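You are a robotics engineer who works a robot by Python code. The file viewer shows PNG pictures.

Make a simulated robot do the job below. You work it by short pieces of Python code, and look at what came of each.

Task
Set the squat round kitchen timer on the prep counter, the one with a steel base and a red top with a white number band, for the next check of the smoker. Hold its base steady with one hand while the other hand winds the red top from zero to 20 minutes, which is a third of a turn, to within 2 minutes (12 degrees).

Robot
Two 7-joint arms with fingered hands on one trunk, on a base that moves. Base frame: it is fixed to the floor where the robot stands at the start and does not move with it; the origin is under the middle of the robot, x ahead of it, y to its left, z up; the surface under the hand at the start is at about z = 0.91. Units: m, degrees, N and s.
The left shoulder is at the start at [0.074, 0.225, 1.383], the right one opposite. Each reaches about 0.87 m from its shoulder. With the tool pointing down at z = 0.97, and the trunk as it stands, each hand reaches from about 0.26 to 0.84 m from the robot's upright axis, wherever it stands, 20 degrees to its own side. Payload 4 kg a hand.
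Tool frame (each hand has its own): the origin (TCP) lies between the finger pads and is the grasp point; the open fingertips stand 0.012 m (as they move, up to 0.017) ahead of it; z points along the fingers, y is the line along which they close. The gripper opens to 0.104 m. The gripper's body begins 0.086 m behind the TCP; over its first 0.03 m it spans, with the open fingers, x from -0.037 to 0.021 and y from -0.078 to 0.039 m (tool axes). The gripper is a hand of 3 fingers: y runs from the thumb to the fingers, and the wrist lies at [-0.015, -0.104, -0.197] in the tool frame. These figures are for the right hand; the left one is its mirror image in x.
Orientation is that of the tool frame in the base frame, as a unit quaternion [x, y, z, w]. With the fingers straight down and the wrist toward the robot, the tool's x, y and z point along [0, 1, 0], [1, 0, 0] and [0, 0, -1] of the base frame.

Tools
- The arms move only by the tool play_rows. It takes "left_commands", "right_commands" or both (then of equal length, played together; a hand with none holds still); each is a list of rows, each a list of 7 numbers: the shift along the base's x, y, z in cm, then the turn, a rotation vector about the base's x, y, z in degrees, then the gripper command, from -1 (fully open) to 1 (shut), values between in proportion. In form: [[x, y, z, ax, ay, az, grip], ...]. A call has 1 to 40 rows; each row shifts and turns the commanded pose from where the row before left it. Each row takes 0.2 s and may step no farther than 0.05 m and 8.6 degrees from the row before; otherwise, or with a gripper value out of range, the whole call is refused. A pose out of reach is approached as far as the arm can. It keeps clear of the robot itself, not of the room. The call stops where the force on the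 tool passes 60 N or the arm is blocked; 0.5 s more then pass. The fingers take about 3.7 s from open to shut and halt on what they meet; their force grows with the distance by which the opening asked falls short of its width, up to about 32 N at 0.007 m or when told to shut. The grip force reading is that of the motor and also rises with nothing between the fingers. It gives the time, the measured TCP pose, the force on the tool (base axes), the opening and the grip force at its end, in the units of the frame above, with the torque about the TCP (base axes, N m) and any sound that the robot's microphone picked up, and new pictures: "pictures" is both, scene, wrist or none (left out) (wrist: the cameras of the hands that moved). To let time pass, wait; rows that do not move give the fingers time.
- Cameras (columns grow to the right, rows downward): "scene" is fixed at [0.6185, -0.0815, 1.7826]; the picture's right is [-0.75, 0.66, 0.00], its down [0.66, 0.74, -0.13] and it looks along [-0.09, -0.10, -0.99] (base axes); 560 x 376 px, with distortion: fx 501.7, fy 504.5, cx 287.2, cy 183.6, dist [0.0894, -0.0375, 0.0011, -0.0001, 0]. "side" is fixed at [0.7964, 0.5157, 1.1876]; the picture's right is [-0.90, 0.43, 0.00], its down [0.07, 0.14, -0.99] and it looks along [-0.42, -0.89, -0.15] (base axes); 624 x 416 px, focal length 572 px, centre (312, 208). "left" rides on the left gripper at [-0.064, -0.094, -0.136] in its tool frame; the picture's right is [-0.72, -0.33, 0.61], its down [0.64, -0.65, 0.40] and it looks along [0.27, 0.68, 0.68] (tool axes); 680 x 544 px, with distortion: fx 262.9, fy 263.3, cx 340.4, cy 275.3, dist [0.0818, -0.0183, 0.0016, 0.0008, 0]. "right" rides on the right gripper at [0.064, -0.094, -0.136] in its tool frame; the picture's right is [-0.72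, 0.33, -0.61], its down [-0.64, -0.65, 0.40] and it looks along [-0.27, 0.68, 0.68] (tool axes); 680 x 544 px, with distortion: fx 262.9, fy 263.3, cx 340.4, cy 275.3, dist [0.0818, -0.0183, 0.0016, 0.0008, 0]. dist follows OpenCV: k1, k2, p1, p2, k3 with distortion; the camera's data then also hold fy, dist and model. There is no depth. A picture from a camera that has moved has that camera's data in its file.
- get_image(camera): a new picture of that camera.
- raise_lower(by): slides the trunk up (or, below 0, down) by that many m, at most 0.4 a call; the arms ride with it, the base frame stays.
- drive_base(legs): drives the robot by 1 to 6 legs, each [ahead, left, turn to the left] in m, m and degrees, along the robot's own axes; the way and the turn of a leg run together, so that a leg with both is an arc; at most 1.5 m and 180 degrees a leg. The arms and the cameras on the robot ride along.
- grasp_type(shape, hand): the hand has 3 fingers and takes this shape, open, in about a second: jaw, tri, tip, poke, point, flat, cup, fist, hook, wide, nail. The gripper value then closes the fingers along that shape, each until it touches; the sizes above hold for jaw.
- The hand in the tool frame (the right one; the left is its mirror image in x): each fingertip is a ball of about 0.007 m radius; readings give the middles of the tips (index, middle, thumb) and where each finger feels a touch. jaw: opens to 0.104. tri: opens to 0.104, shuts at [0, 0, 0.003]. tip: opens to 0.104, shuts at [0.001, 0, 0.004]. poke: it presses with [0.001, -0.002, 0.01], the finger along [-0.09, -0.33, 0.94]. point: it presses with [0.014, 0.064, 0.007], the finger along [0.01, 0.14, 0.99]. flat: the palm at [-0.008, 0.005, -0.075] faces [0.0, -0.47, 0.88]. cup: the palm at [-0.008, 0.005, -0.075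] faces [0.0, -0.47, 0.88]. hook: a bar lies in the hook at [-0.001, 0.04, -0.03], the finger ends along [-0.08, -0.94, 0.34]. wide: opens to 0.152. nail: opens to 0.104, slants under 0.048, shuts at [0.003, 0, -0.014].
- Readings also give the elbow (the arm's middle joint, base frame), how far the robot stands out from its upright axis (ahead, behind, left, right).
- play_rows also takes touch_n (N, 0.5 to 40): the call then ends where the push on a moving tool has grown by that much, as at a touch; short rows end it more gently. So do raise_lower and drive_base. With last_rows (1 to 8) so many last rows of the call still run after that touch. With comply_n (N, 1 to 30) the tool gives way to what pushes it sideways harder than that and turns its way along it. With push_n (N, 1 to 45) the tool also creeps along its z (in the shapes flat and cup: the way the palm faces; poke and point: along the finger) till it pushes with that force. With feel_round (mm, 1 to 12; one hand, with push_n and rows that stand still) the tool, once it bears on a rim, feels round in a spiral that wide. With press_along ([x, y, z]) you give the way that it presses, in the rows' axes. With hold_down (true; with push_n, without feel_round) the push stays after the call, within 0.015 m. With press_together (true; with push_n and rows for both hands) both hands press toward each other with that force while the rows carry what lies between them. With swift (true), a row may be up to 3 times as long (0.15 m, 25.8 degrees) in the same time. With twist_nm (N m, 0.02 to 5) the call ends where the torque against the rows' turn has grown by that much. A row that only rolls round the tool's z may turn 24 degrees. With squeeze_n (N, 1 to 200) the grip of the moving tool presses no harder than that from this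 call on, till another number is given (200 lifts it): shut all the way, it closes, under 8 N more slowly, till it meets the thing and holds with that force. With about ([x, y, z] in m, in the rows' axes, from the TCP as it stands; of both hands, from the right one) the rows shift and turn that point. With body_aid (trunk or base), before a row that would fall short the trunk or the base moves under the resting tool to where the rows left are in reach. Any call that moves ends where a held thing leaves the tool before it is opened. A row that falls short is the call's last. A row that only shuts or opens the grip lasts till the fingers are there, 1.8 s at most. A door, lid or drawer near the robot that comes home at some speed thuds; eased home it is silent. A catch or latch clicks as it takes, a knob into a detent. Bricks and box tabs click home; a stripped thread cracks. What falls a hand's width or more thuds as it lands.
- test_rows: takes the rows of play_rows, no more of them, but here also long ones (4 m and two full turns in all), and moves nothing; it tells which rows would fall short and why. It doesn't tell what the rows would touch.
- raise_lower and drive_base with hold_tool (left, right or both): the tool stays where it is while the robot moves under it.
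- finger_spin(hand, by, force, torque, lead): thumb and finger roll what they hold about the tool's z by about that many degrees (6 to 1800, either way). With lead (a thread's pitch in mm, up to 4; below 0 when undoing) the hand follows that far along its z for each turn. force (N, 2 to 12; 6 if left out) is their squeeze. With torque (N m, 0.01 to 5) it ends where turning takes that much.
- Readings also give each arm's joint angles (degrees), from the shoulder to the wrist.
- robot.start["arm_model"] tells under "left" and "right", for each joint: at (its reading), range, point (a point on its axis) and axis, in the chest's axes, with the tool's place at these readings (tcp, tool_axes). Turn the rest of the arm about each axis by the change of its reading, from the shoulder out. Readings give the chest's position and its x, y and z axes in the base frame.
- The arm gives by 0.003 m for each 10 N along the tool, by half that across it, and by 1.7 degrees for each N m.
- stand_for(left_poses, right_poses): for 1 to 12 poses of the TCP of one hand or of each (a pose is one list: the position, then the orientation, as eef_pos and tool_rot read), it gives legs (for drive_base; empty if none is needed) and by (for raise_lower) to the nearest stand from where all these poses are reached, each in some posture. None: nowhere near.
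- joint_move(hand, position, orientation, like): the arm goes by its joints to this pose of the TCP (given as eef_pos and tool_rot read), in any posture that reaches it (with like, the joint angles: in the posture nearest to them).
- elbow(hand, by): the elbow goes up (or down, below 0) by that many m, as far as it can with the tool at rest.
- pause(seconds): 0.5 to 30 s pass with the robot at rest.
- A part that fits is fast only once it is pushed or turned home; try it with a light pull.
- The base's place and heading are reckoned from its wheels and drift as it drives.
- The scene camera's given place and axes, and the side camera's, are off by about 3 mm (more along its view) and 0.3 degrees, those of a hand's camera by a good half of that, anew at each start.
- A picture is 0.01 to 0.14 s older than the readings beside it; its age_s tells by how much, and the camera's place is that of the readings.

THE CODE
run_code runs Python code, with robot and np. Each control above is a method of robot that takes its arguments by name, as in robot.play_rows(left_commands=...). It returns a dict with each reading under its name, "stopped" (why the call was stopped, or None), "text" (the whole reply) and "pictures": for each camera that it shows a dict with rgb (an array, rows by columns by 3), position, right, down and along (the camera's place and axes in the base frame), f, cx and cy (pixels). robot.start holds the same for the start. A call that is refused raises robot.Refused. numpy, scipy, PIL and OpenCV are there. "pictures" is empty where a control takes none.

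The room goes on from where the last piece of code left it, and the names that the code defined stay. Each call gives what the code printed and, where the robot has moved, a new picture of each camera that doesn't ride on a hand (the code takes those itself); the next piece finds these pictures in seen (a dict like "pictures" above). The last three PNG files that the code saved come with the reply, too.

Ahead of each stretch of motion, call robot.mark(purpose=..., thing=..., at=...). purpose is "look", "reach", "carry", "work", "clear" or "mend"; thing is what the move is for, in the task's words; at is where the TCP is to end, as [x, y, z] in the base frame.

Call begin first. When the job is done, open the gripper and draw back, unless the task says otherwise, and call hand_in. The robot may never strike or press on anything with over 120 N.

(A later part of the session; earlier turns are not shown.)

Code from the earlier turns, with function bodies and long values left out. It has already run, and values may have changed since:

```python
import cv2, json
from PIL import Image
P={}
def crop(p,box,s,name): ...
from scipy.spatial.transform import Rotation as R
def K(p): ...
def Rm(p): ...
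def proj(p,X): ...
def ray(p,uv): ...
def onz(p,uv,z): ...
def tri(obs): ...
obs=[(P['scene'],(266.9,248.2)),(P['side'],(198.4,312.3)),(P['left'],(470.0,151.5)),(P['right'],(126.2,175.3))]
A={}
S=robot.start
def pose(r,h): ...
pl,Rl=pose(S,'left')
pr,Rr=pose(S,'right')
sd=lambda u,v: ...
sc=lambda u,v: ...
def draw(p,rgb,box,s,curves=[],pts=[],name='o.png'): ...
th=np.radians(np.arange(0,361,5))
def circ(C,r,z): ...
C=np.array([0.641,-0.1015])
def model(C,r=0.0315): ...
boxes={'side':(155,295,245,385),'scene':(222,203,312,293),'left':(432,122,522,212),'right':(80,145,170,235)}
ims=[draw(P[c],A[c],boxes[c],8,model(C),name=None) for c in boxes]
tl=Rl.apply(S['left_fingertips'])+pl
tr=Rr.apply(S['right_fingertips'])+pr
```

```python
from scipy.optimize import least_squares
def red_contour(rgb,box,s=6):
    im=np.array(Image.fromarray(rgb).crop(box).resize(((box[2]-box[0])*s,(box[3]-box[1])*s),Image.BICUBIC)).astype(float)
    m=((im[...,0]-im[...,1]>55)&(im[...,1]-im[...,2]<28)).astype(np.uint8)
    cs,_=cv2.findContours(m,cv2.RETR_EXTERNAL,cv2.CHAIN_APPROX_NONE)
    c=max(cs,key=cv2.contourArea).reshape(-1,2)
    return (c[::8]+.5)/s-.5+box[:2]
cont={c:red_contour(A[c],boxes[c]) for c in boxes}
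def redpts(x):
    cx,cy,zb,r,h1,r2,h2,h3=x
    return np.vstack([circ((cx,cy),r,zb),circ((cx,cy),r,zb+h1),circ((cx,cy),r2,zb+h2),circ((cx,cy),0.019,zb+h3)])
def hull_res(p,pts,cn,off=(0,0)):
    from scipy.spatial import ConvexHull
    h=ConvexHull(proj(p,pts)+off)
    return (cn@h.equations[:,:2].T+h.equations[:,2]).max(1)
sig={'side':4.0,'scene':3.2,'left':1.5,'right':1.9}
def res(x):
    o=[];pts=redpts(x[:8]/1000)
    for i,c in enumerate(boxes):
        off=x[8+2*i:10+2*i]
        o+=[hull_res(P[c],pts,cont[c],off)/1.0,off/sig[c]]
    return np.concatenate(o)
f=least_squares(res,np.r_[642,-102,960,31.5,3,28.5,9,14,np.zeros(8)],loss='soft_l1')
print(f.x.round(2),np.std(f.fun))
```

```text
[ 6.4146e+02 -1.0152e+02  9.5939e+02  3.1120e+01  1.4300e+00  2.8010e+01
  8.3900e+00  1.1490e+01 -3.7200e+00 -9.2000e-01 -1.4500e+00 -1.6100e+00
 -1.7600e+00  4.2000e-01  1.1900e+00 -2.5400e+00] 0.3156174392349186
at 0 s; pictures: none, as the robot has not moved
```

```python
C=np.array([0.6415,-0.1015])
def Rside(az,tilt=0,roll=0):
    a=np.radians(az);t=np.radians(tilt)
    z=np.array([np.cos(a)*np.cos(t),np.sin(a)*np.cos(t),-np.sin(t)]);y=np.array([-np.sin(a),np.cos(a),0]);x=np.cross(y,z)
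    return R.from_matrix(np.c_[x,y,z])*R.from_euler('z',roll,degrees=True)
def Rtop(psi):
    a=np.radians(psi);y=np.array([np.cos(a),np.sin(a),0]);z=np.array([0,0,-1.]);return R.from_matrix(np.c_[np.cross(y,z),y,z])
from math import comb
def path(p0,R0,p1,R1,n,g0,g1=None,via=[],rot_end=1.0):
    g1=g0 if g1 is None else g1
    cp=[np.array(p0)]+[np.array(v) for v in via]+[np.array(p1)];m=len(cp)-1
    rv=(R1*R0.inv()).as_rotvec(degrees=True)
    t=np.linspace(0,1,n+1);s=t*t*(3-2*t)
    tr_=np.clip(t/rot_end,0,1);sr=tr_*tr_*(3-2*tr_)
    pts=sum(comb(m,k)*((1-s)**(m-k)*s**k)[:,None]*cp[k] for k in range(m+1))
    return [list(map(float,np.r_[(pts[i+1]-pts[i])*100,rv*(sr[i+1]-sr[i]),g0+(g1-g0)*t[i+1]])) for i in range(n)]
RL=Rside(-25,3)
pL=np.r_[C,0.933]
print(robot.stand_for(left_poses=[list(pL)+list(RL.as_quat())],right_poses=[list(np.r_[C,0.96])+list(Rtop(a).as_quat()) for a in (70,10,-55)])['text'])
for dz in (0.08,0.12,0.16):
    up=np.array([0,0,dz])
    pre=pL-RL.apply([0,0,0.075])+[0,0,0.004]
    rows=path(pl,Rl,pre+up,RL,26,-1)+path(pre,RL,pL,RL,4,-1)
    print(dz,np.max(np.linalg.norm(np.array(rows)[:,3:6],axis=1)),robot.test_rows(left_commands=rows)['text'])
    rows=path(pr,Rr,np.r_[C,1.0]+up,Rtop(70),14,-1)+[[0,0,-4,0,0,0,-1]]+[[0,0,0,0,0,-8,-1]]*17
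    print(dz,robot.test_rows(right_commands=rows)['text'])
```

```text
legs: [[0.075, -0.075, 0.0]]
by: -0.1
0.08 6.023956761325824 left hand would fall short: row 23, 24, 25, 27, 28, 29, 30 (row 23: joint 7 at its end (1 is at the shoulder); short by 0.004 m and 2.0 degrees; another posture of the arm reaches the last pose; with body_aid the robot looks for a place from which the rows are in reach)
left fingertips at the last pose, as now bent (base frame): [[0.668, -0.05, 1.018], [0.668, -0.049, 1.001], [0.617, -0.156, 1.012]]
0.08 every row is in reach
right fingertips at the last pose, as now bent (base frame): [[0.669, -0.151, 1.038], [0.654, -0.159, 1.037], [0.617, -0.046, 1.039]]
0.12 6.023956761325824 left hand would fall short: row 27, 28, 29, 30 (row 27: joint 7 at its end (1 is at the shoulder); short by 0.012 m and 0.0 degrees; another posture of the arm reaches the last pose; with body_aid the robot looks for a place from which the rows are in reach)
left fingertips at the last pose, as now bent (base frame): [[0.668, -0.05, 1.059], [0.668, -0.049, 1.042], [0.617, -0.156, 1.052]]
0.12 every row is in reach
right fingertips at the last pose, as now bent (base frame): [[0.669, -0.151, 1.078], [0.654, -0.159, 1.077], [0.617, -0.046, 1.079]]
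0.16 6.023956761325824 left hand would fall short: row 29, 30 (row 29: the arm would meet the robot's body; short by 0.015 m and 0.0 degrees; another posture of the arm reaches the last pose; with body_aid the robot looks for a place from which the rows are in reach)
left fingertips at the last pose, as now bent (base frame): [[0.668, -0.05, 1.099], [0.668, -0.049, 1.082], [0.617, -0.156, 1.092]]
0.16 every row is in reach
right fingertips at the last pose, as now bent (base frame): [[0.669, -0.151, 1.118], [0.654, -0.159, 1.117], [0.617, -0.046, 1.119]]
at 0 s; pictures: scene, side
```

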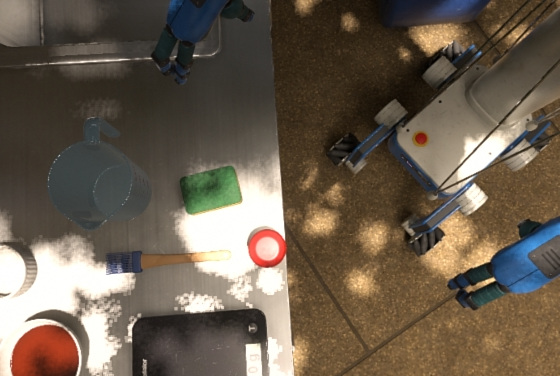

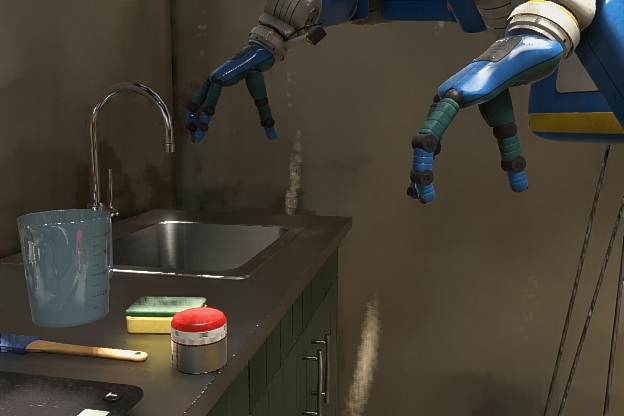

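```python
AM=S['arm_model']
def fk(h,q):
    m=AM[h];Rt=R.identity();t=np.zeros(3);pts=[]
    for i in range(7):
        a=np.array(m['axis'][i]);a/=np.linalg.norm(a);p=np.array(m['point'][i])
        pts.append(Rt.apply(p)+t)
        Ri=R.from_rotvec(a*np.radians(q[i]-m['at'][i]));ti=p-Ri.apply(p)
        t=Rt.apply(ti)+t;Rt=Rt*Ri
    return Rt.apply(m['tcp'])+t,Rt*R.from_matrix(np.array(m['tool_axes']).T),np.array(pts)
def ik(h,p,Rt,q0,chest,w=1e-4,fix=None):
    lo,hi=np.array(AM[h]['range']).T
    def r(q):
        a,b,_=fk(h,q);o=np.r_[(a+chest-p)*10,(b*Rt.inv()).as_rotvec(),w*(q-q0)]
        if fix: o=np.r_[o,(q[fix[0]]-fix[1])*0.01]
        return o
    f=least_squares(r,np.clip(q0,lo+.1,hi-.1),bounds=(lo,hi));return f.x,np.linalg.norm(f.fun[:6]),fk(h,f.x)[2]+chest
ch=np.array(S['chest position'])
np.set_printoptions(suppress=True,linewidth=200)
for az in (-25,-38):
  for dz in (0.12,0.2):
    for q3 in (-90,-70,-50):
      for q0 in ([30,20,q3,70,0,60,0],[30,20,q3,70,-100,-60,150],[30,20,q3,70,100,-60,-150]):
        q,e,pts=ik('left',pL,Rside(az,3),np.array(q0,float),ch-[0,0,dz],fix=(2,q3))
        if e<0.01: print(az,dz,q.round(0),round(e,4),pts[3].round(2))
```

```text
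-25 0.12 [ 55.   1. -90.  61. 152.  89.  22.] 0.0001 [0.33 0.16 1.07]
-25 0.12 [  55.    1.  -90.   61.  -28.  -89. -158.] 0.0001 [0.33 0.16 1.07]
-25 0.12 [ 41.  -1. -70.  61. 129.  80.  11.] 0.0001 [0.29 0.16 1.03]
-25 0.12 [  41.   -1.  -70.   61.  -51.  -80. -169.] 0.0001 [0.29 0.16 1.03]
-25 0.12 [ 29.  -9. -50.  60. 107.  67.   4.] 0.0001 [0.23 0.14 0.99]
-25 0.2 [ 65.   8. -90.  77. 161.  97.  17.] 0.0002 [0.37 0.18 1.04]
-25 0.2 [  65.    8.  -90.   77.  -19.  -97. -163.] 0.0001 [0.37 0.18 1.04]
-25 0.2 [ 47.   5. -70.  77. 138.  87.   2.] 0.0001 [0.32 0.19 0.97]
-25 0.2 [ 31.  -5. -50.  76. 116.  72. -10.] 0.0001 [0.24 0.16 0.92]
-25 0.2 [ 31.  -5. -50.  76. -64. -72. 170.] 0.0 [0.24 0.16 0.92]
-38 0.12 [ 54.  10. -90.  71. 145.  78.  22.] 0.0001 [0.34 0.21 1.07]
-38 0.12 [  54.   10.  -90.   71.  -35.  -78. -158.] 0.0001 [0.34 0.21 1.07]
-38 0.12 [ 39.   8. -70.  70. 127.  67.  11.] 0.0001 [0.29 0.22 1.02]
-38 0.12 [  39.    8.  -70.   70.  -53.  -67. -169.] 0.0001 [0.29 0.22 1.02]
-38 0.12 [ 25.  -1. -50.  70. 109.  53.   2.] 0.0001 [0.23 0.19 0.98]
-38 0.2 [ 63.  17. -90.  85. 155.  85.  17.] 0.0002 [0.37 0.23 1.04]
-38 0.2 [  63.   17.  -90.   85.  -25.  -85. -163.] 0.0001 [0.37 0.23 1.04]
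-38 0.2 [ 45.  13. -70.  85. 138.  74.   1.] 0.0001 [0.32 0.24 0.97]
-38 0.2 [ 28.   3. -50.  84. 122.  58. -13.] 0.0001 [0.24 0.2  0.91]
-38 0.2 [ 28.   3. -50.  84. -58. -58. 167.] 0.0 [0.24 0.2  0.91]
at 0 s; pictures: none, as the robot has not moved
```

```python
for dz in (0.10,0.13,0.16):
  for az in (-28,-33,-38):
    for tilt in (3,7):
        up=np.array([0,0,dz]);RL=Rside(az,tilt)
        pre=pL-RL.apply([0,0,0.07])+[0,0,0.004]
        rows=path(pl,Rl,pre+up,RL,22,-1)+path(pre,RL,pL+RL.apply([0,0,0.008])-[0,0,0.004],RL,4,-1)
        print(dz,az,tilt,robot.test_rows(left_commands=rows)['text'].split('\n')[0][:190])
```

```text
0.1 -28 3 left hand would fall short: row 21, 23, 24, 25, 26 (row 21: joint 7 at its end (1 is at the shoulder); short by 0.004 m and 2.0 degrees; another posture of the arm reaches the last pose; wit
0.1 -28 7 left hand would fall short: row 24, 25, 26 (row 24: the arm would meet the robot's body; short by 0.018 m and 0.0 degrees; another posture of the arm reaches the last pose; with body_aid the
0.1 -33 3 left hand would fall short: row 21, 23, 24, 25, 26 (row 21: joint 7 at its end (1 is at the shoulder); short by 0.003 m and 1.0 degrees; the last pose is in reach with the trunk moved by -0.
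0.1 -33 7 left hand would fall short: row 25, 26 (row 25: the arm would meet the robot's body; short by 0.028 m and 0.0 degrees; the last pose is in reach with the trunk moved by -0.05 m; with body_ai
0.1 -38 3 left hand would fall short: row 23, 24, 25, 26 (row 23: joint 7 at its end (1 is at the shoulder); short by 0.011 m and 0.0 degrees; another posture of the arm reaches the last pose; with bo
0.1 -38 7 left hand would fall short: row 25, 26 (row 25: the arm would meet the robot's body; short by 0.013 m and 0.0 degrees; another posture of the arm reaches the last pose; with body_aid the rob
0.13 -28 3 left hand would fall short: row 23, 24, 25, 26 (row 23: the arm would meet the robot's body; short by 0.005 m and 0.0 degrees; another posture of the arm reaches the last pose; with body_aid
0.13 -28 7 left hand would fall short: row 25, 26 (row 25: the arm would meet the robot's body; short by 0.007 m and 0.0 degrees; another posture of the arm reaches the last pose; with body_aid the rob
0.13 -33 3 left hand would fall short: row 24, 25, 26 (row 24: the arm would meet the robot's body; short by 0.011 m and 0.0 degrees; the last pose is in reach with the trunk moved by -0.05 m; with bod
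0.13 -33 7 every row is in reach
0.13 -38 3 left hand would fall short: row 25, 26 (row 25: the arm would meet the robot's body; short by 0.022 m and 0.0 degrees; another posture of the arm reaches the last pose; with body_aid the rob
0.13 -38 7 every row is in reach
0.16 -28 3 left hand would fall short: row 25, 26 (row 25: the arm would meet the robot's body; short by 0.014 m and 0.0 degrees; another posture of the arm reaches the last pose; with body_aid the rob
0.16 -28 7 every row is in reach
0.16 -33 3 left hand would fall short: row 26 (row 26: the arm would meet the robot's body; short by 0.007 m and 0.0 degrees; the last pose is in reach with the trunk moved by -0.05 m; with body_aid th
0.16 -33 7 every row is in reach
0.16 -38 3 every row is in reach
0.16 -38 7 every row is in reach
at 0 s; pictures: scene, side
```

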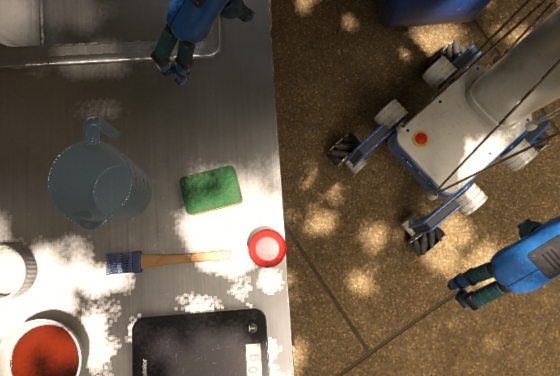

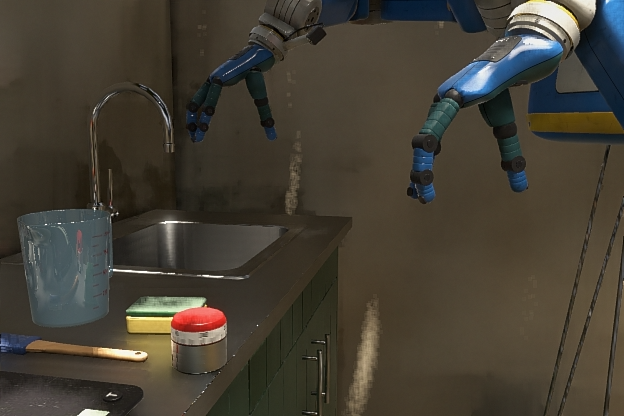

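```python
for dz in (0.18,0.20):
  up=np.array([0,0,dz])
  for az in (-26,-30,-35):
    for tilt in (4,7):
        RL=Rside(az,tilt)
        pre=pL-RL.apply([0,0,0.07])+[0,0,0.004]
        rows=path(pl,Rl,pre+up,RL,22,-1)+path(pre,RL,pL-[0,0,0.004],RL,4,-1)+[list(RL.apply([0,0,1]))+[0,0,0,-1]]*4
        print(dz,az,tilt,robot.test_rows(left_commands=rows)['text'].split('\n')[0][:130])
  rows=path(pr,Rr,np.r_[C,1.01]+up,Rtop(66),14,-1)+[[0,0,-5,0,0,0,-1]]+[[0,0,0,0,0,-8,-1]]*17+[[0,0,4,0,0,0,-1]]*3
  print(dz,robot.test_rows(right_commands=rows)['text'])
```

```text
0.18 -26 4 left hand would fall short: row 28, 29, 30 (row 28: the arm would meet the robot's body; short by 0.005 m and 0.0 degrees; another
0.18 -26 7 every row is in reach
0.18 -30 4 left hand would fall short: row 30 (row 30: the arm would meet the robot's body; short by 0.009 m and 0.0 degrees; the last pose i
0.18 -30 7 every row is in reach
0.18 -35 4 every row is in reach
0.18 -35 7 every row is in reach
0.18 every row is in reach
right fingertips at the last pose, as now bent (base frame): [[0.666, -0.153, 1.258], [0.65, -0.16, 1.257], [0.62, -0.045, 1.259]]
0.2 -26 4 every row is in reach
0.2 -26 7 every row is in reach
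0.2 -30 4 every row is in reach
0.2 -30 7 every row is in reach
0.2 -35 4 every row is in reach
0.2 -35 7 every row is in reach
0.2 every row is in reach
right fingertips at the last pose, as now bent (base frame): [[0.666, -0.153, 1.278], [0.65, -0.16, 1.277], [0.62, -0.045, 1.279]]
at 0 s; pictures: scene, side
```

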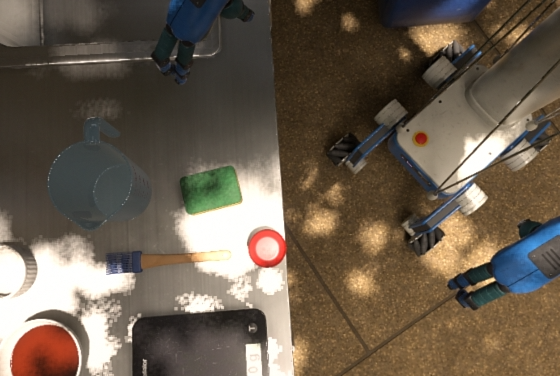

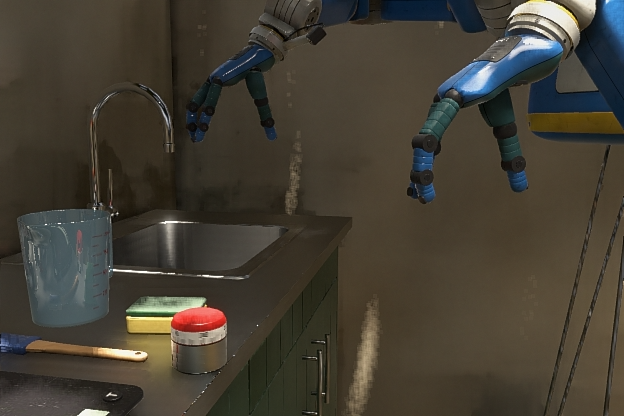

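```python
robot.mark(purpose="reach",thing="the timer's steel base",at=[0.6415,-0.1015,0.933])
r=robot.raise_lower(by=-0.19)
print(r['text'])
def snap(c,n=6):
    rs=[robot.get_image(camera=c)['pictures'][c] for _ in range(n)]
    p=dict(rs[-1]);p['rgb']=np.mean([x['rgb'] for x in rs],axis=0).round().astype(np.uint8);return p
P1={c:snap(c) for c in ('left','right')}
def around(p,X,hw):
    u,v=proj(p,X)[0].round().astype(int);return (int(u-hw),int(v-hw),int(u+hw),int(v+hw))
ims=[draw(P1[c],P1[c]['rgb'],around(P1[c],np.r_[C,0.945],70),6,[],name=None) for c in P1]
ims2=[draw(P1[c],P1[c]['rgb'],around(P1[c],np.r_[C,0.945],70),6,[circ(C,.031,z) for z in (.912,.9445,.9594)],name=None) for c in P1]
Image.fromarray(np.vstack([np.hstack(ims),np.hstack(ims2)])).save('o.png')
```

```text
clock: 3.0
left_eef_pos: [0.4311, 0.0975, 0.9382]
left_tool_rot: [0.707, 0.708, 0.0, -0.001]
left_wrist_force: [0.3, 0.7, 0.4]
left_moment: [0.01, -0.02, 0.01]
left_finger_gap: 0.1037
left_finger_force: 0.1
left_shape: jaw
left_fingertips: [[-0.0056, 0.0579, 0.0032], [0.0107, 0.0592, 0.0039], [-0.0001, -0.0586, 0.0021]]
left_joint angles: [12.3, 5.1, -23.5, 139.2, -8.0, -114.6, 23.2]
left_elbow: [0.1646, 0.2344, 0.8852]
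right_eef_pos: [0.5215, -0.3359, 0.9764]
right_tool_rot: [0.707, 0.707, 0.0, -0.001]
right_wrist_force: [0.2, -0.1, -0.1]
right_moment: [-0.01, -0.01, -0.01]
right_finger_gap: 0.1034
right_finger_force: 0.0
right_shape: jaw
right_fingertips: [[0.007, 0.0586, 0.0031], [-0.0114, 0.0589, 0.0046], [0.0007, -0.0588, 0.002]]
right_joint angles: [45.1, 95.7, -52.3, 123.8, 62.3, -52.0, 54.5]
right_elbow: [0.1606, -0.5329, 1.2446]
trunk travel left (down, up): [-0.607, 0.333]
robot x, y, heading: [-0.0016, 0.0004, 0.1]
stands out: [0.597, 0.332, 0.307, 0.609]
chest position: [0.0022, -0.0016, 1.192]
chest axes: [[1.0, 0.0, -0.0015], [0.0, 1.0, 0.0014], [0.0015, -0.0014, 1.0]]
at 3 s; pictures: scene, side, o.png
```

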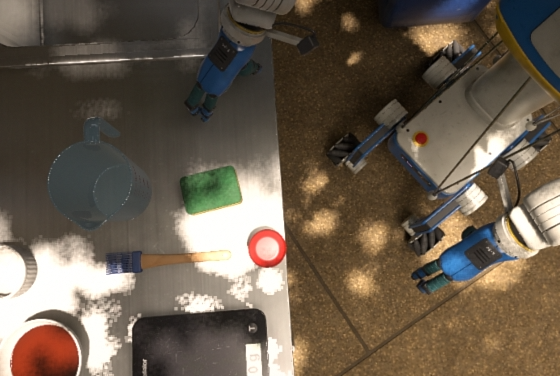

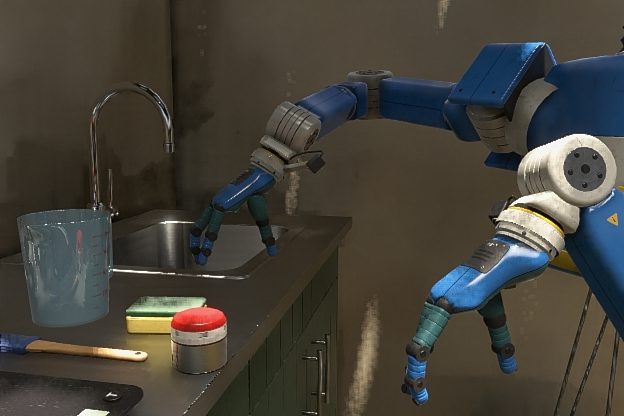

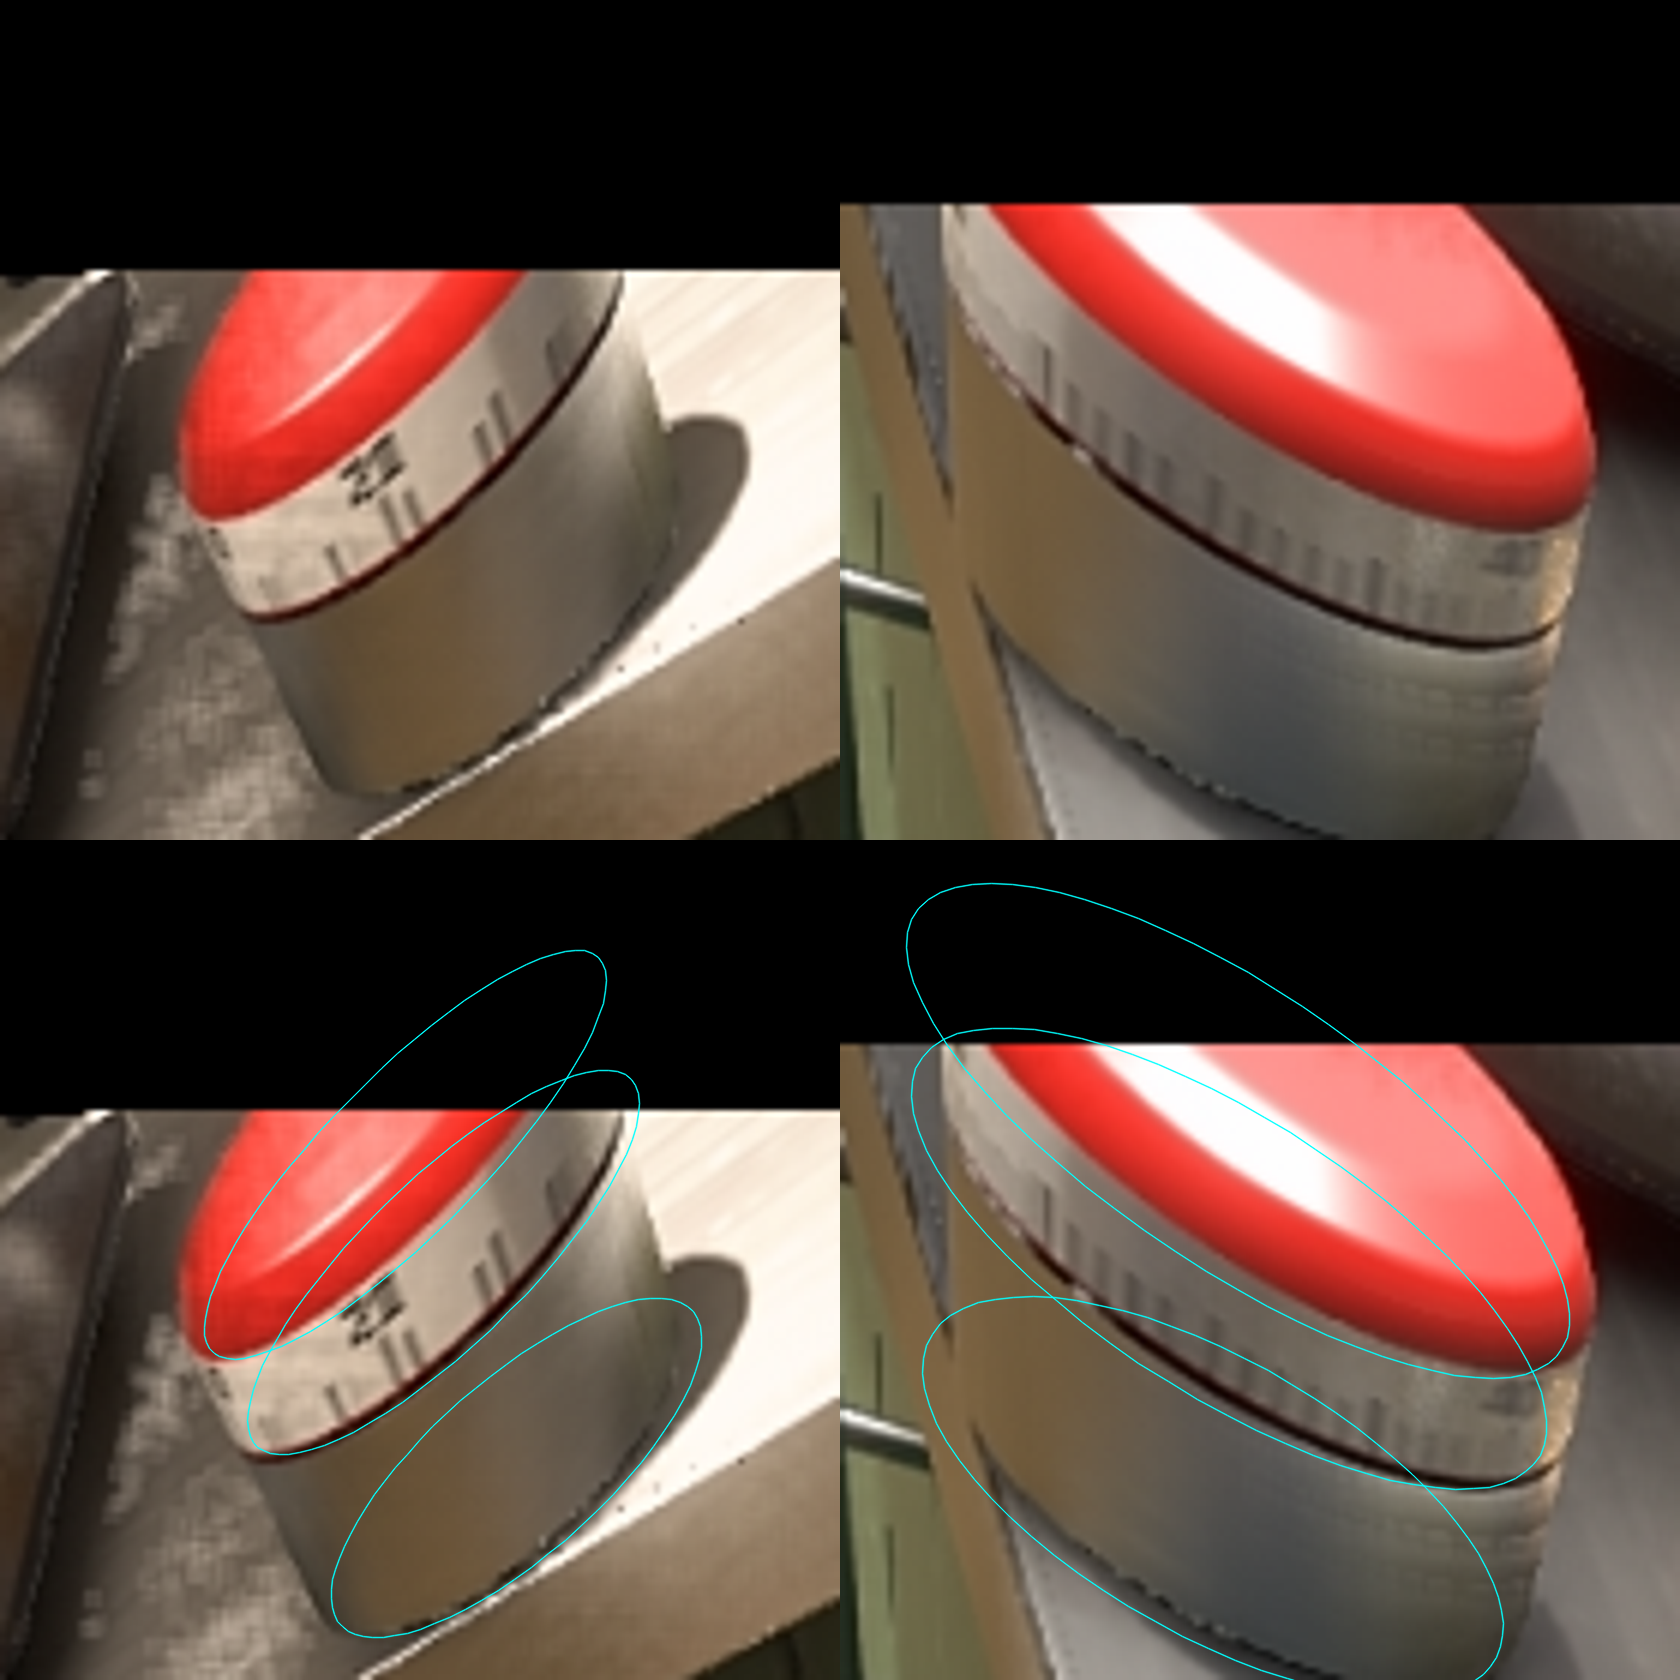

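```python
pl,Rl=pose(r,'left'); pr,Rr=pose(r,'right')
RL=Rside(-29,4); pL=np.r_[C,0.9335]
pre=pL-RL.apply([0,0,0.06])
PSI=64
n=20
rowsL=path(pl,Rl,pre,RL,n,-1,via=[pre-RL.apply([0,0,0.09])])
hov=np.r_[C,1.0]
rowsR=path(pr,Rr,hov,Rtop(PSI),n,-1,via=[pr+[0.02,0.05,0.05],hov+[-0.02,-0.04,0.03]])
def sim(p,Rt,rows):
    out=[]
    for w in rows:
        p=p+np.array(w[:3])/100;Rt=R.from_rotvec(w[3:6],degrees=True)*Rt;out.append((p,Rt))
    return out
box=np.array([[x,y,z] for x in(-.028,.028) for y in(-.07,.074) for z in(-.129,.012)])
nrm=np.array([.79,-.613,0])
print([round(((Rt.apply(box)+p)@nrm).max(),3) for p,Rt in sim(pl,Rl,rowsL)])
print([p.round(3).tolist() for p,Rt in sim(pr,Rr,rowsR)][::2])
print(np.linalg.norm(np.array(rowsL)[:,3:6],axis=1).max())
t=robot.test_rows(left_commands=rowsL,right_commands=rowsR)['text'];print(t)
if 'every row is in reach' in t and 'fall short' not in t:
    robot.mark(purpose="reach",thing="the timer's steel base and red top",at=pre.tolist())
    r=robot.play_rows(left_commands=rowsL,right_commands=rowsR)
    print(r['text'])
    P2={c:snap(c) for c in ('left','right','side','scene')}
    Image.fromarray(np.hstack([P2['left']['rgb'],P2['right']['rgb']])).save('wr.png')
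    ims2=[draw(P2[c],P2[c]['rgb'],around(P2[c],np.r_[C,0.945],70),6,[circ(C,.031,z) for z in (.912,.9445,.9594)],name=None) for c in ('left','right')]
    Image.fromarray(np.hstack(ims2)).save('o.png')
```

```text
[np.float64(0.358), np.float64(0.364), np.float64(0.373), np.float64(0.384), np.float64(0.396), np.float64(0.41), np.float64(0.423), np.float64(0.437), np.float64(0.449), np.float64(0.461), np.float64(0.471), np.float64(0.48), np.float64(0.488), np.float64(0.494), np.float64(0.501), np.float64(0.513), np.float64(0.522), np.float64(0.529), np.float64(0.533), np.float64(0.534)]
[[0.522, -0.335, 0.977], [0.526, -0.326, 0.985], [0.535, -0.306, 0.996], [0.55, -0.276, 1.008], [0.57, -0.236, 1.016], [0.593, -0.194, 1.019], [0.613, -0.156, 1.017], [0.628, -0.127, 1.012], [0.637, -0.11, 1.005], [0.641, -0.102, 1.001]]
7.6196797424976275
every row is in reach
left fingertips at the last pose, as now bent (base frame): [[0.619, -0.022, 0.944], [0.619, -0.021, 0.927], [0.561, -0.124, 0.938]]
right fingertips at the last pose, as now bent (base frame): [[0.66, -0.046, 0.998], [0.675, -0.053, 0.997], [0.614, -0.154, 0.998]]
clock: 7.9
left_eef_pos: [0.5879, -0.0702, 0.9365]
left_tool_rot: [0.183, 0.708, -0.17, 0.66]
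left_wrist_force: [-0.5, -0.6, -0.3]
left_moment: [0.02, 0.02, -0.01]
left_finger_gap: 0.1036
left_finger_force: 0.0
left_shape: jaw
left_fingertips: [[-0.0056, 0.0579, 0.0032], [0.0107, 0.0592, 0.0039], [-0.0001, -0.0586, 0.0021]]
left_joint angles: [16.4, -0.4, -49.2, 94.0, -67.8, -65.9, 161.0]
left_elbow: [0.1756, 0.1942, 0.8897]
right_eef_pos: [0.6384, -0.1013, 1.0001]
right_tool_rot: [0.224, 0.975, 0.0, -0.002]
right_wrist_force: [-0.9, -0.4, -0.8]
right_moment: [0.02, 0.0, 0.02]
right_finger_gap: 0.1034
right_finger_force: 0.1
right_shape: jaw
right_fingertips: [[0.007, 0.0586, 0.0031], [-0.0114, 0.0589, 0.0046], [0.0007, -0.0588, 0.002]]
right_joint angles: [67.1, 50.7, -54.2, 83.7, 94.5, -63.1, -23.1]
right_elbow: [0.3568, -0.3967, 1.1638]
left joints allow a turn about the tool's z of: [360.0, -20.0]
right joints allow a turn about the tool's z of: [190.0, -70.0]
trunk travel left (down, up): [-0.607, 0.333]
robot x, y, heading: [-0.0016, 0.0004, 0.1]
stands out: [0.691, 0.332, 0.295, 0.475]
chest position: [0.0026, -0.0024, 1.1919]
chest axes: [[1.0, 0.0, -0.0025], [0.0, 1.0, 0.0011], [0.0025, -0.0011, 1.0]]
at 8 s; pictures: scene, side, wr.png, o.png
```

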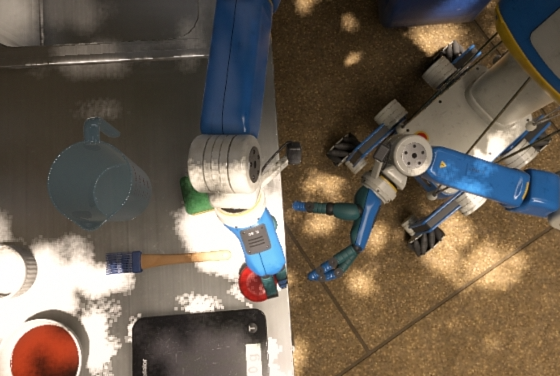

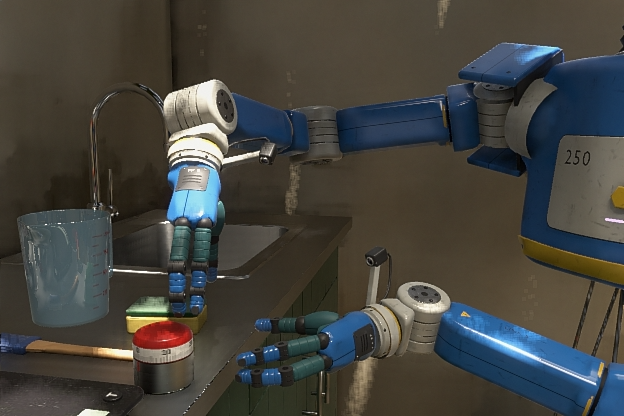

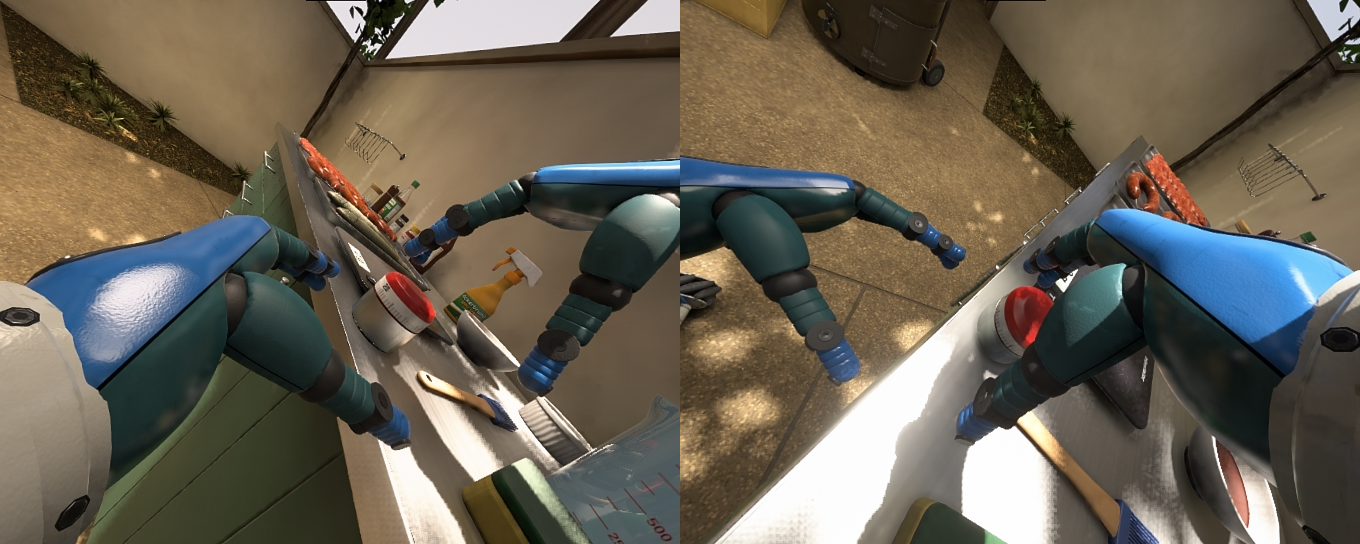

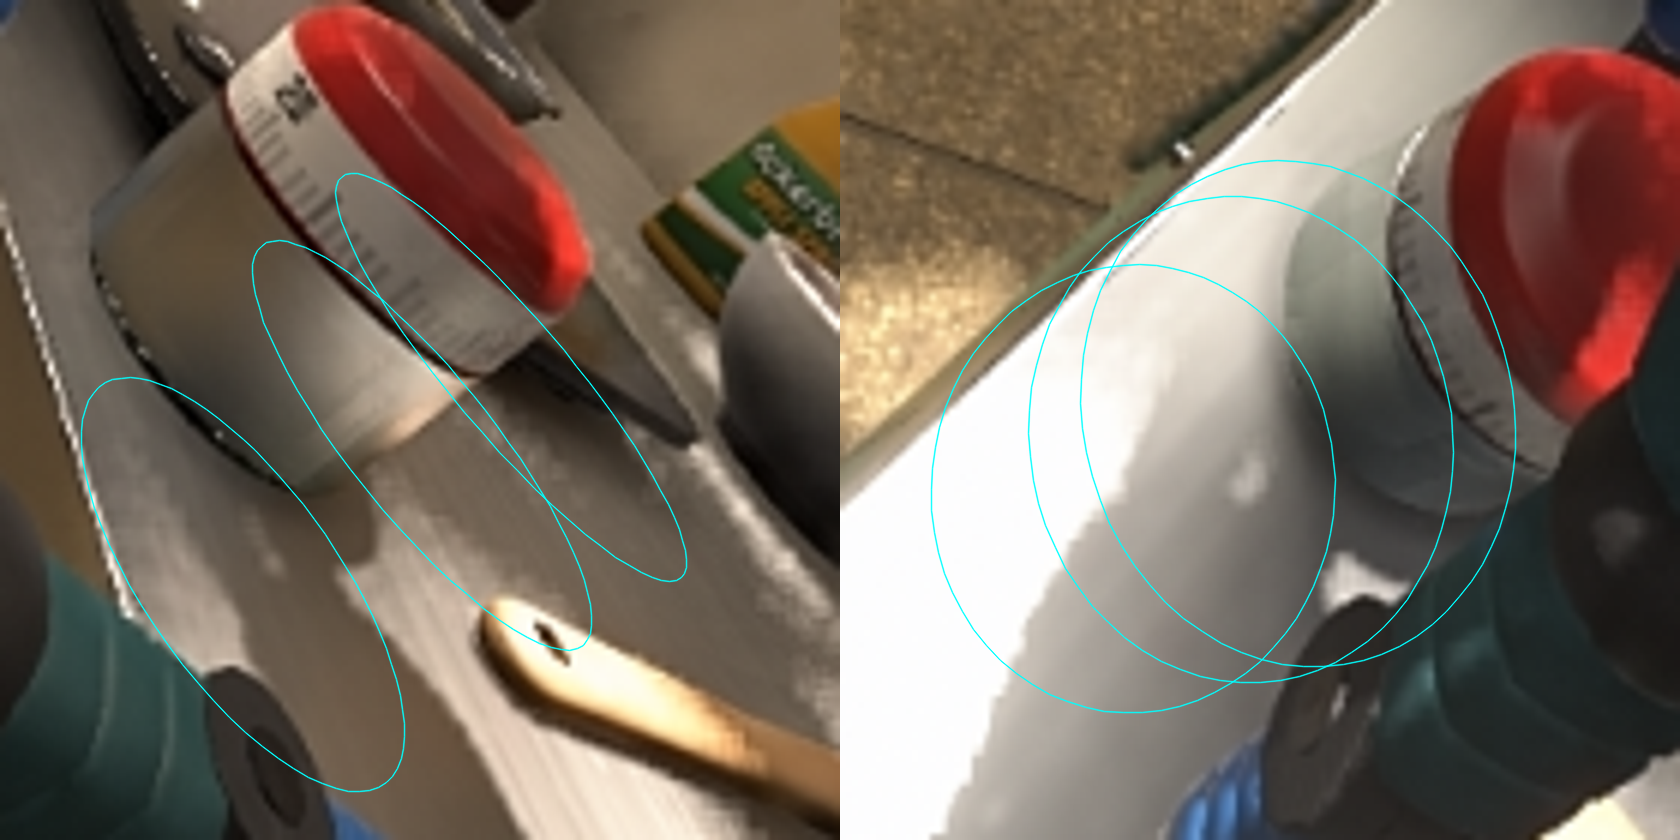

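```python
C0=C.copy()
Cg=np.array([0.69,-0.07])
bx2={c:around(P2[c],np.r_[Cg,0.945],55) for c in P2}
ims=[draw(P2[c],P2[c]['rgb'],bx2[c],8,[],name=None) for c in ('side','scene','left','right')]
Image.fromarray(np.vstack([np.hstack(ims[:2]),np.hstack(ims[2:])])).save('o.png')
print(bx2)
print(robot.get_image(camera='side')['text'])
```

```text
{'left': (340, 249, 450, 359), 'right': (285, 266, 395, 376), 'side': (111, 297, 221, 407), 'scene': (204, 229, 314, 339)}
taken
at 8 s; pictures: o.png
```

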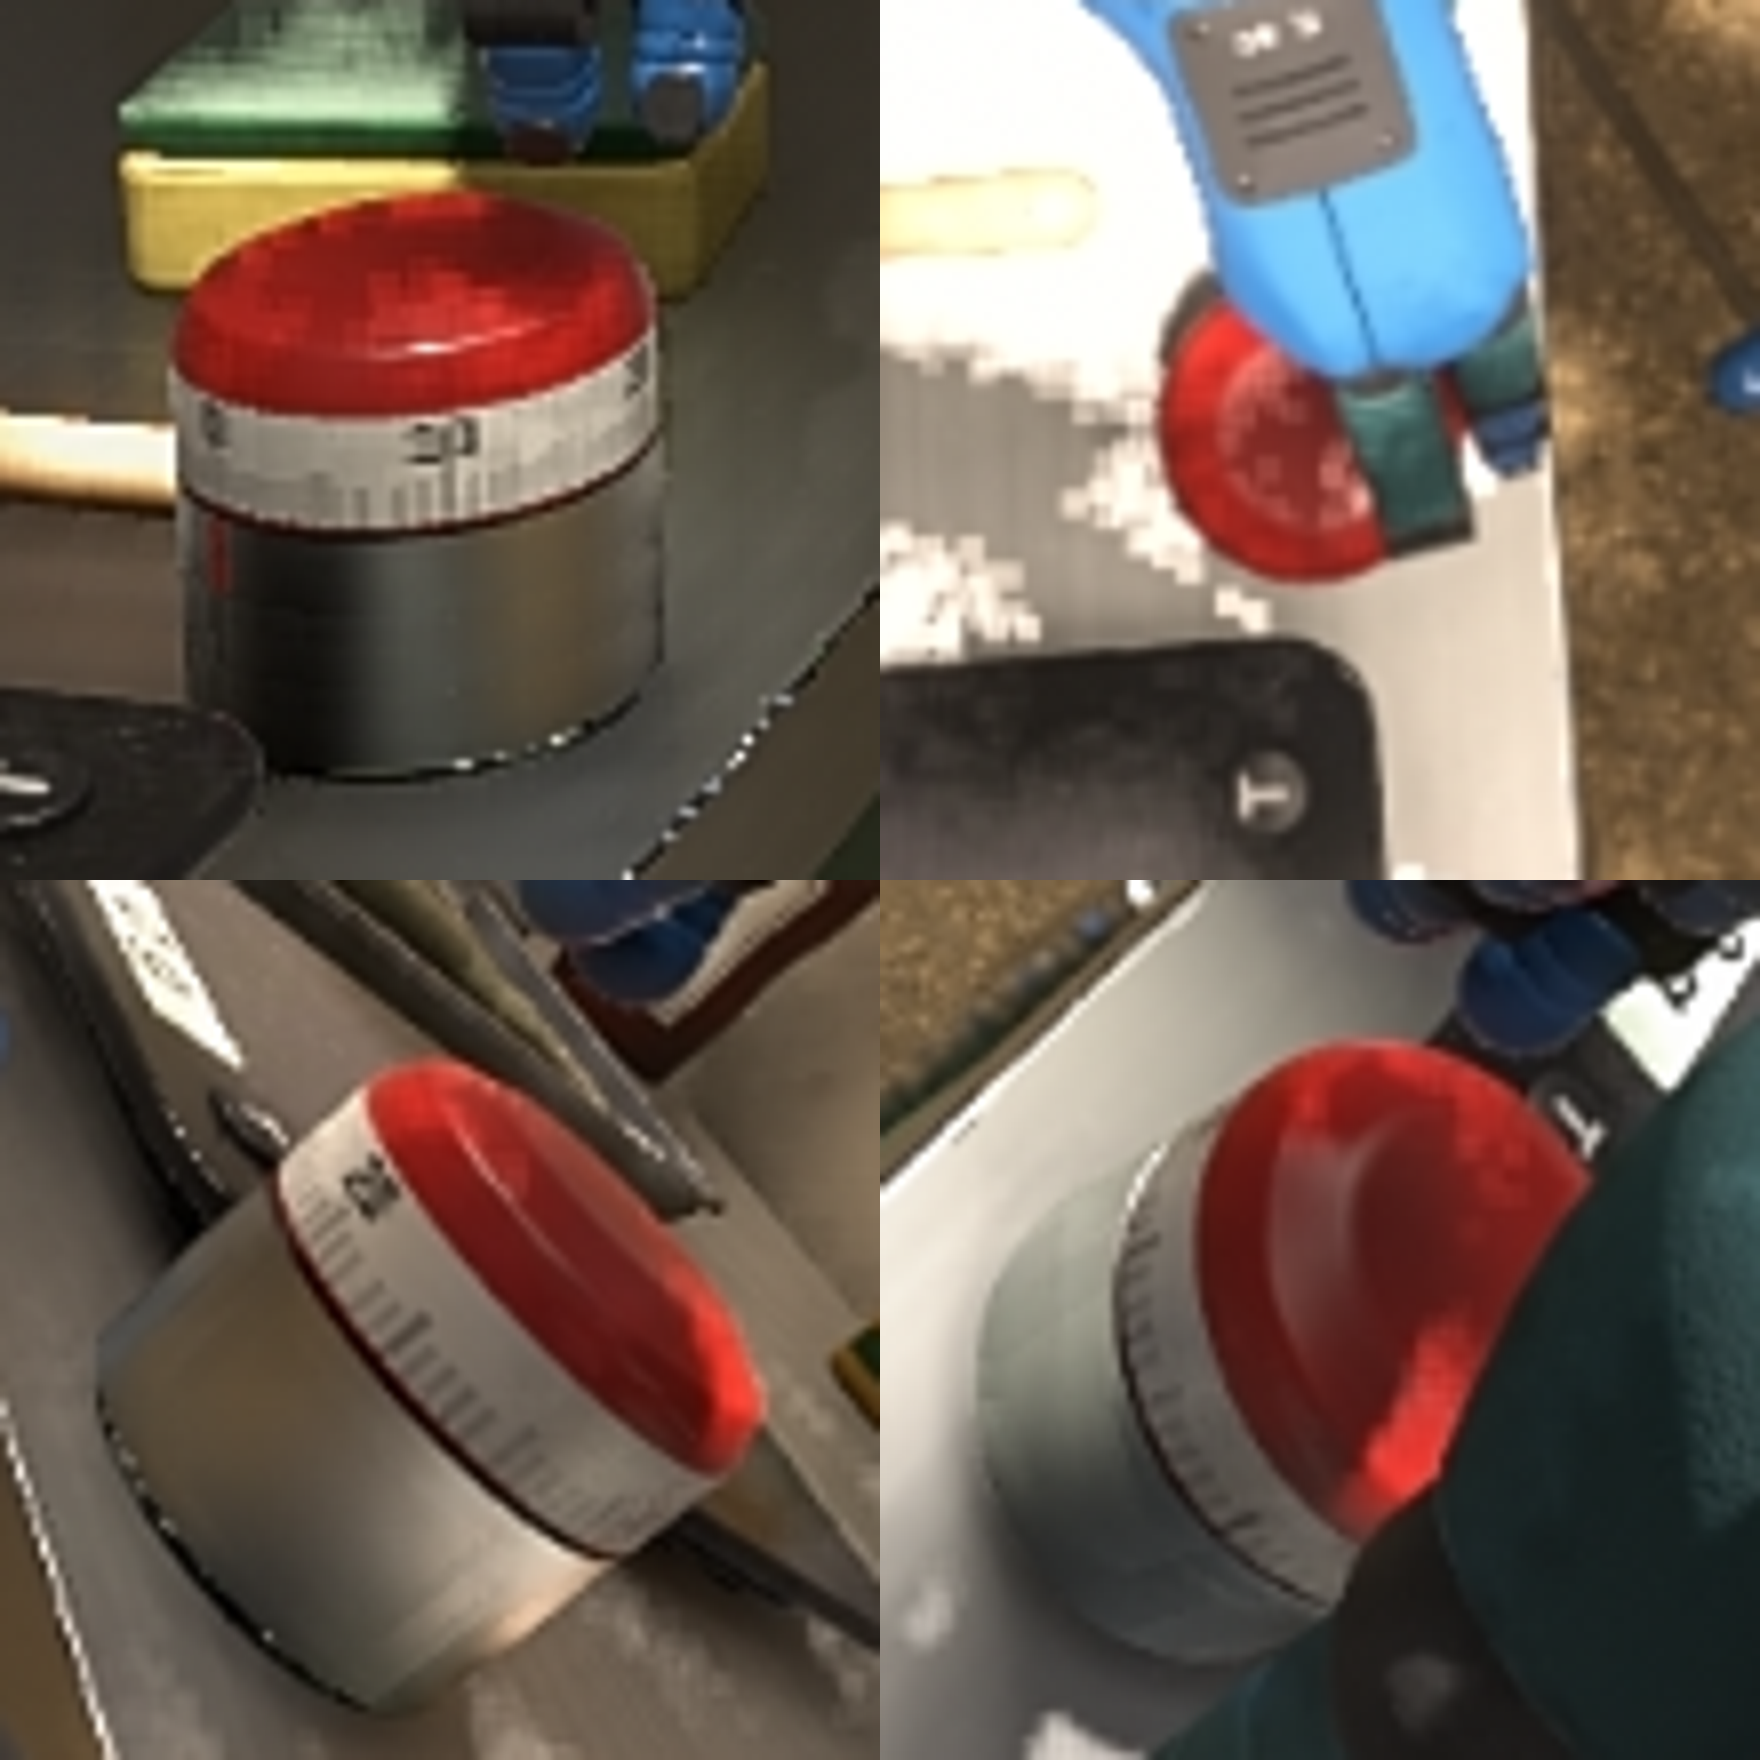

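```python
def red_contour2(rgb,box,s=6):
    im=np.array(Image.fromarray(rgb).crop(box).resize(((box[2]-box[0])*s,(box[3]-box[1])*s),Image.BICUBIC)).astype(float)
    m=((im[...,0]-im[...,1]>42)&(im[...,1]-im[...,2]<22)&(im[...,0]>1.55*im[...,1])).astype(np.uint8)
    cs,_=cv2.findContours(m,cv2.RETR_EXTERNAL,cv2.CHAIN_APPROX_NONE)
    c=max(cs,key=cv2.contourArea).reshape(-1,2)
    return (c[::8]+.5)/s-.5+box[:2]
cont2={c:red_contour2(P2[c]['rgb'],bx2[c]) for c in P2}
def px(c,u,v):
    o={'side':(0,0),'scene':(880,0),'left':(0,880),'right':(880,880)}[c]
    return np.array([bx2[c][0]+(u-o[0])/8-.5,bx2[c][1]+(v-o[1])/8-.5])
def side_of(cn,a,b): 
    d=b-a; return cn[(d[0]*(cn[:,1]-a[1])-d[1]*(cn[:,0]-a[0]))>0]
cont2['scene']=side_of(cont2['scene'],px('scene',1200,310),px('scene',1370,570))
cont2['right']=side_of(cont2['right'],px('right',1565,1140),px('right',1325,1500))
cams=['side','scene','left','right']
def adj(p,d):
    q=dict(p);M=Rm(p);q['position']=p['position']+M.T@d[:3]/1000
    M2=R.from_rotvec(d[3:],degrees=True).as_matrix()@M;q['right'],q['down'],q['along']=M2;return q
sg={'side':[3,3,4,.3,.3,.3],'scene':[3,3,4,.3,.3,.3],'left':[1.6,1.6,2,.18,.18,.18],'right':[1.6,1.6,2,.18,.18,.18]}
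pl,Rl=pose(r,'left'); pr,Rr=pose(r,'right')
tl2=Rl.apply(r['left_fingertips'])+pl; tr2=Rr.apply(r['right_fingertips'])+pr
def res(x):
    o=[];p0=redpts(x[:8]/1000);p1=redpts(np.r_[x[8:10],x[2:8]]/1000)
    for i,c in enumerate(cams):
        d=x[10+6*i:16+6*i]
        o+=[hull_res(adj(P[c],d),p0,cont[c])/2,hull_res(adj(P2[c],d),p1,cont2[c])/2,d/sg[c]]
    return np.concatenate(o)
f2=least_squares(res,np.r_[f.x[:8],690,-70,np.zeros(24)],loss='soft_l1')
print(f2.x[:10].round(2),np.std(f2.fun));D={c:f2.x[10+6*i:16+6*i] for i,c in enumerate(cams)};print({c:D[c].round(2) for c in D})
C=f2.x[8:10]/1000
Q={c:adj(P2[c],D[c]) for c in cams}
X,e=tri([(Q['scene'],px('scene',1267,795)),(Q['side'],px('side',15,783)),(Q['left'],px('left',255,1125)),(Q['right'],px('right',1575,1122))]);print('T button',X,e)
zs=X[2]-0.001
scale=np.array([onz(Q['scene'],px('scene',*uv),zs) for uv in [(880,665),(1100,650),(1280,638),(1325,648),(1360,678),(1375,720),(1385,870)]]);print(scale.round(4))
brush=np.array([onz(Q['scene'],px('scene',*uv),0.922) for uv in [(880,180),(1060,168),(1100,205),(1065,245),(880,255)]]);print(brush.round(4))
edge=np.array([onz(Q['scene'],px('scene',*uv),0.912) for uv in [(1527,10),(1580,870)]]);print(edge,edge@nrm,C@nrm[:2])
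ims=[draw(Q[c],Q[c]['rgb'],around(Q[c],np.r_[C,0.945],110),4,[circ(C,.031,z) for z in (.912,.9445,.9594)]+[scale,edge,brush],pts=list(tl2)+list(tr2),name=None) for c in cams]
Image.fromarray(np.vstack([np.hstack(ims[:2]),np.hstack(ims[2:])])).save('o.png')
```

```text
[644.65 -99.96 960.89  31.09   0.52  28.47   7.13  11.06 691.44 -69.84] 0.39436651272392886
{'side': array([ 1.28, -0.1 , -2.43,  0.08, -0.1 , -0.23]), 'scene': array([ 0.31,  1.45, -1.33,  0.31, -0.04, -0.01]), 'left': array([ 0.02, -2.41,  2.86, -0.04,  0.03, -0.05]), 'right': array([-1.18, -0.31, -0.03,  0.03, -0.11, -0.05])}
T button [ 0.74909978 -0.02068529  0.93064265] [array([-0.3, -0.5]), array([0.2, 1.3]), array([ 0.6, -0.6]), array([-0. , -0.3])]
[[ 0.7921 -0.0922  0.9296]
 [ 0.7564 -0.0643  0.9296]
 [ 0.7271 -0.0414  0.9296]
 [ 0.7214 -0.0337  0.9296]
 [ 0.7199 -0.0244  0.9296]
 [ 0.7231 -0.0161  0.9296]
 [ 0.7408  0.0074  0.9296]]
[[ 0.73   -0.1682  0.922 ]
 [ 0.7    -0.1448  0.922 ]
 [ 0.6987 -0.1333  0.922 ]
 [ 0.7096 -0.1319  0.922 ]
 [ 0.7401 -0.1563  0.922 ]]
[[ 0.60369786 -0.10427379  0.912     ]
 [ 0.71281436  0.03627269  0.912     ]] [0.54084114 0.54088819] 0.5890466506241961
at 8 s; pictures: o.png
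```

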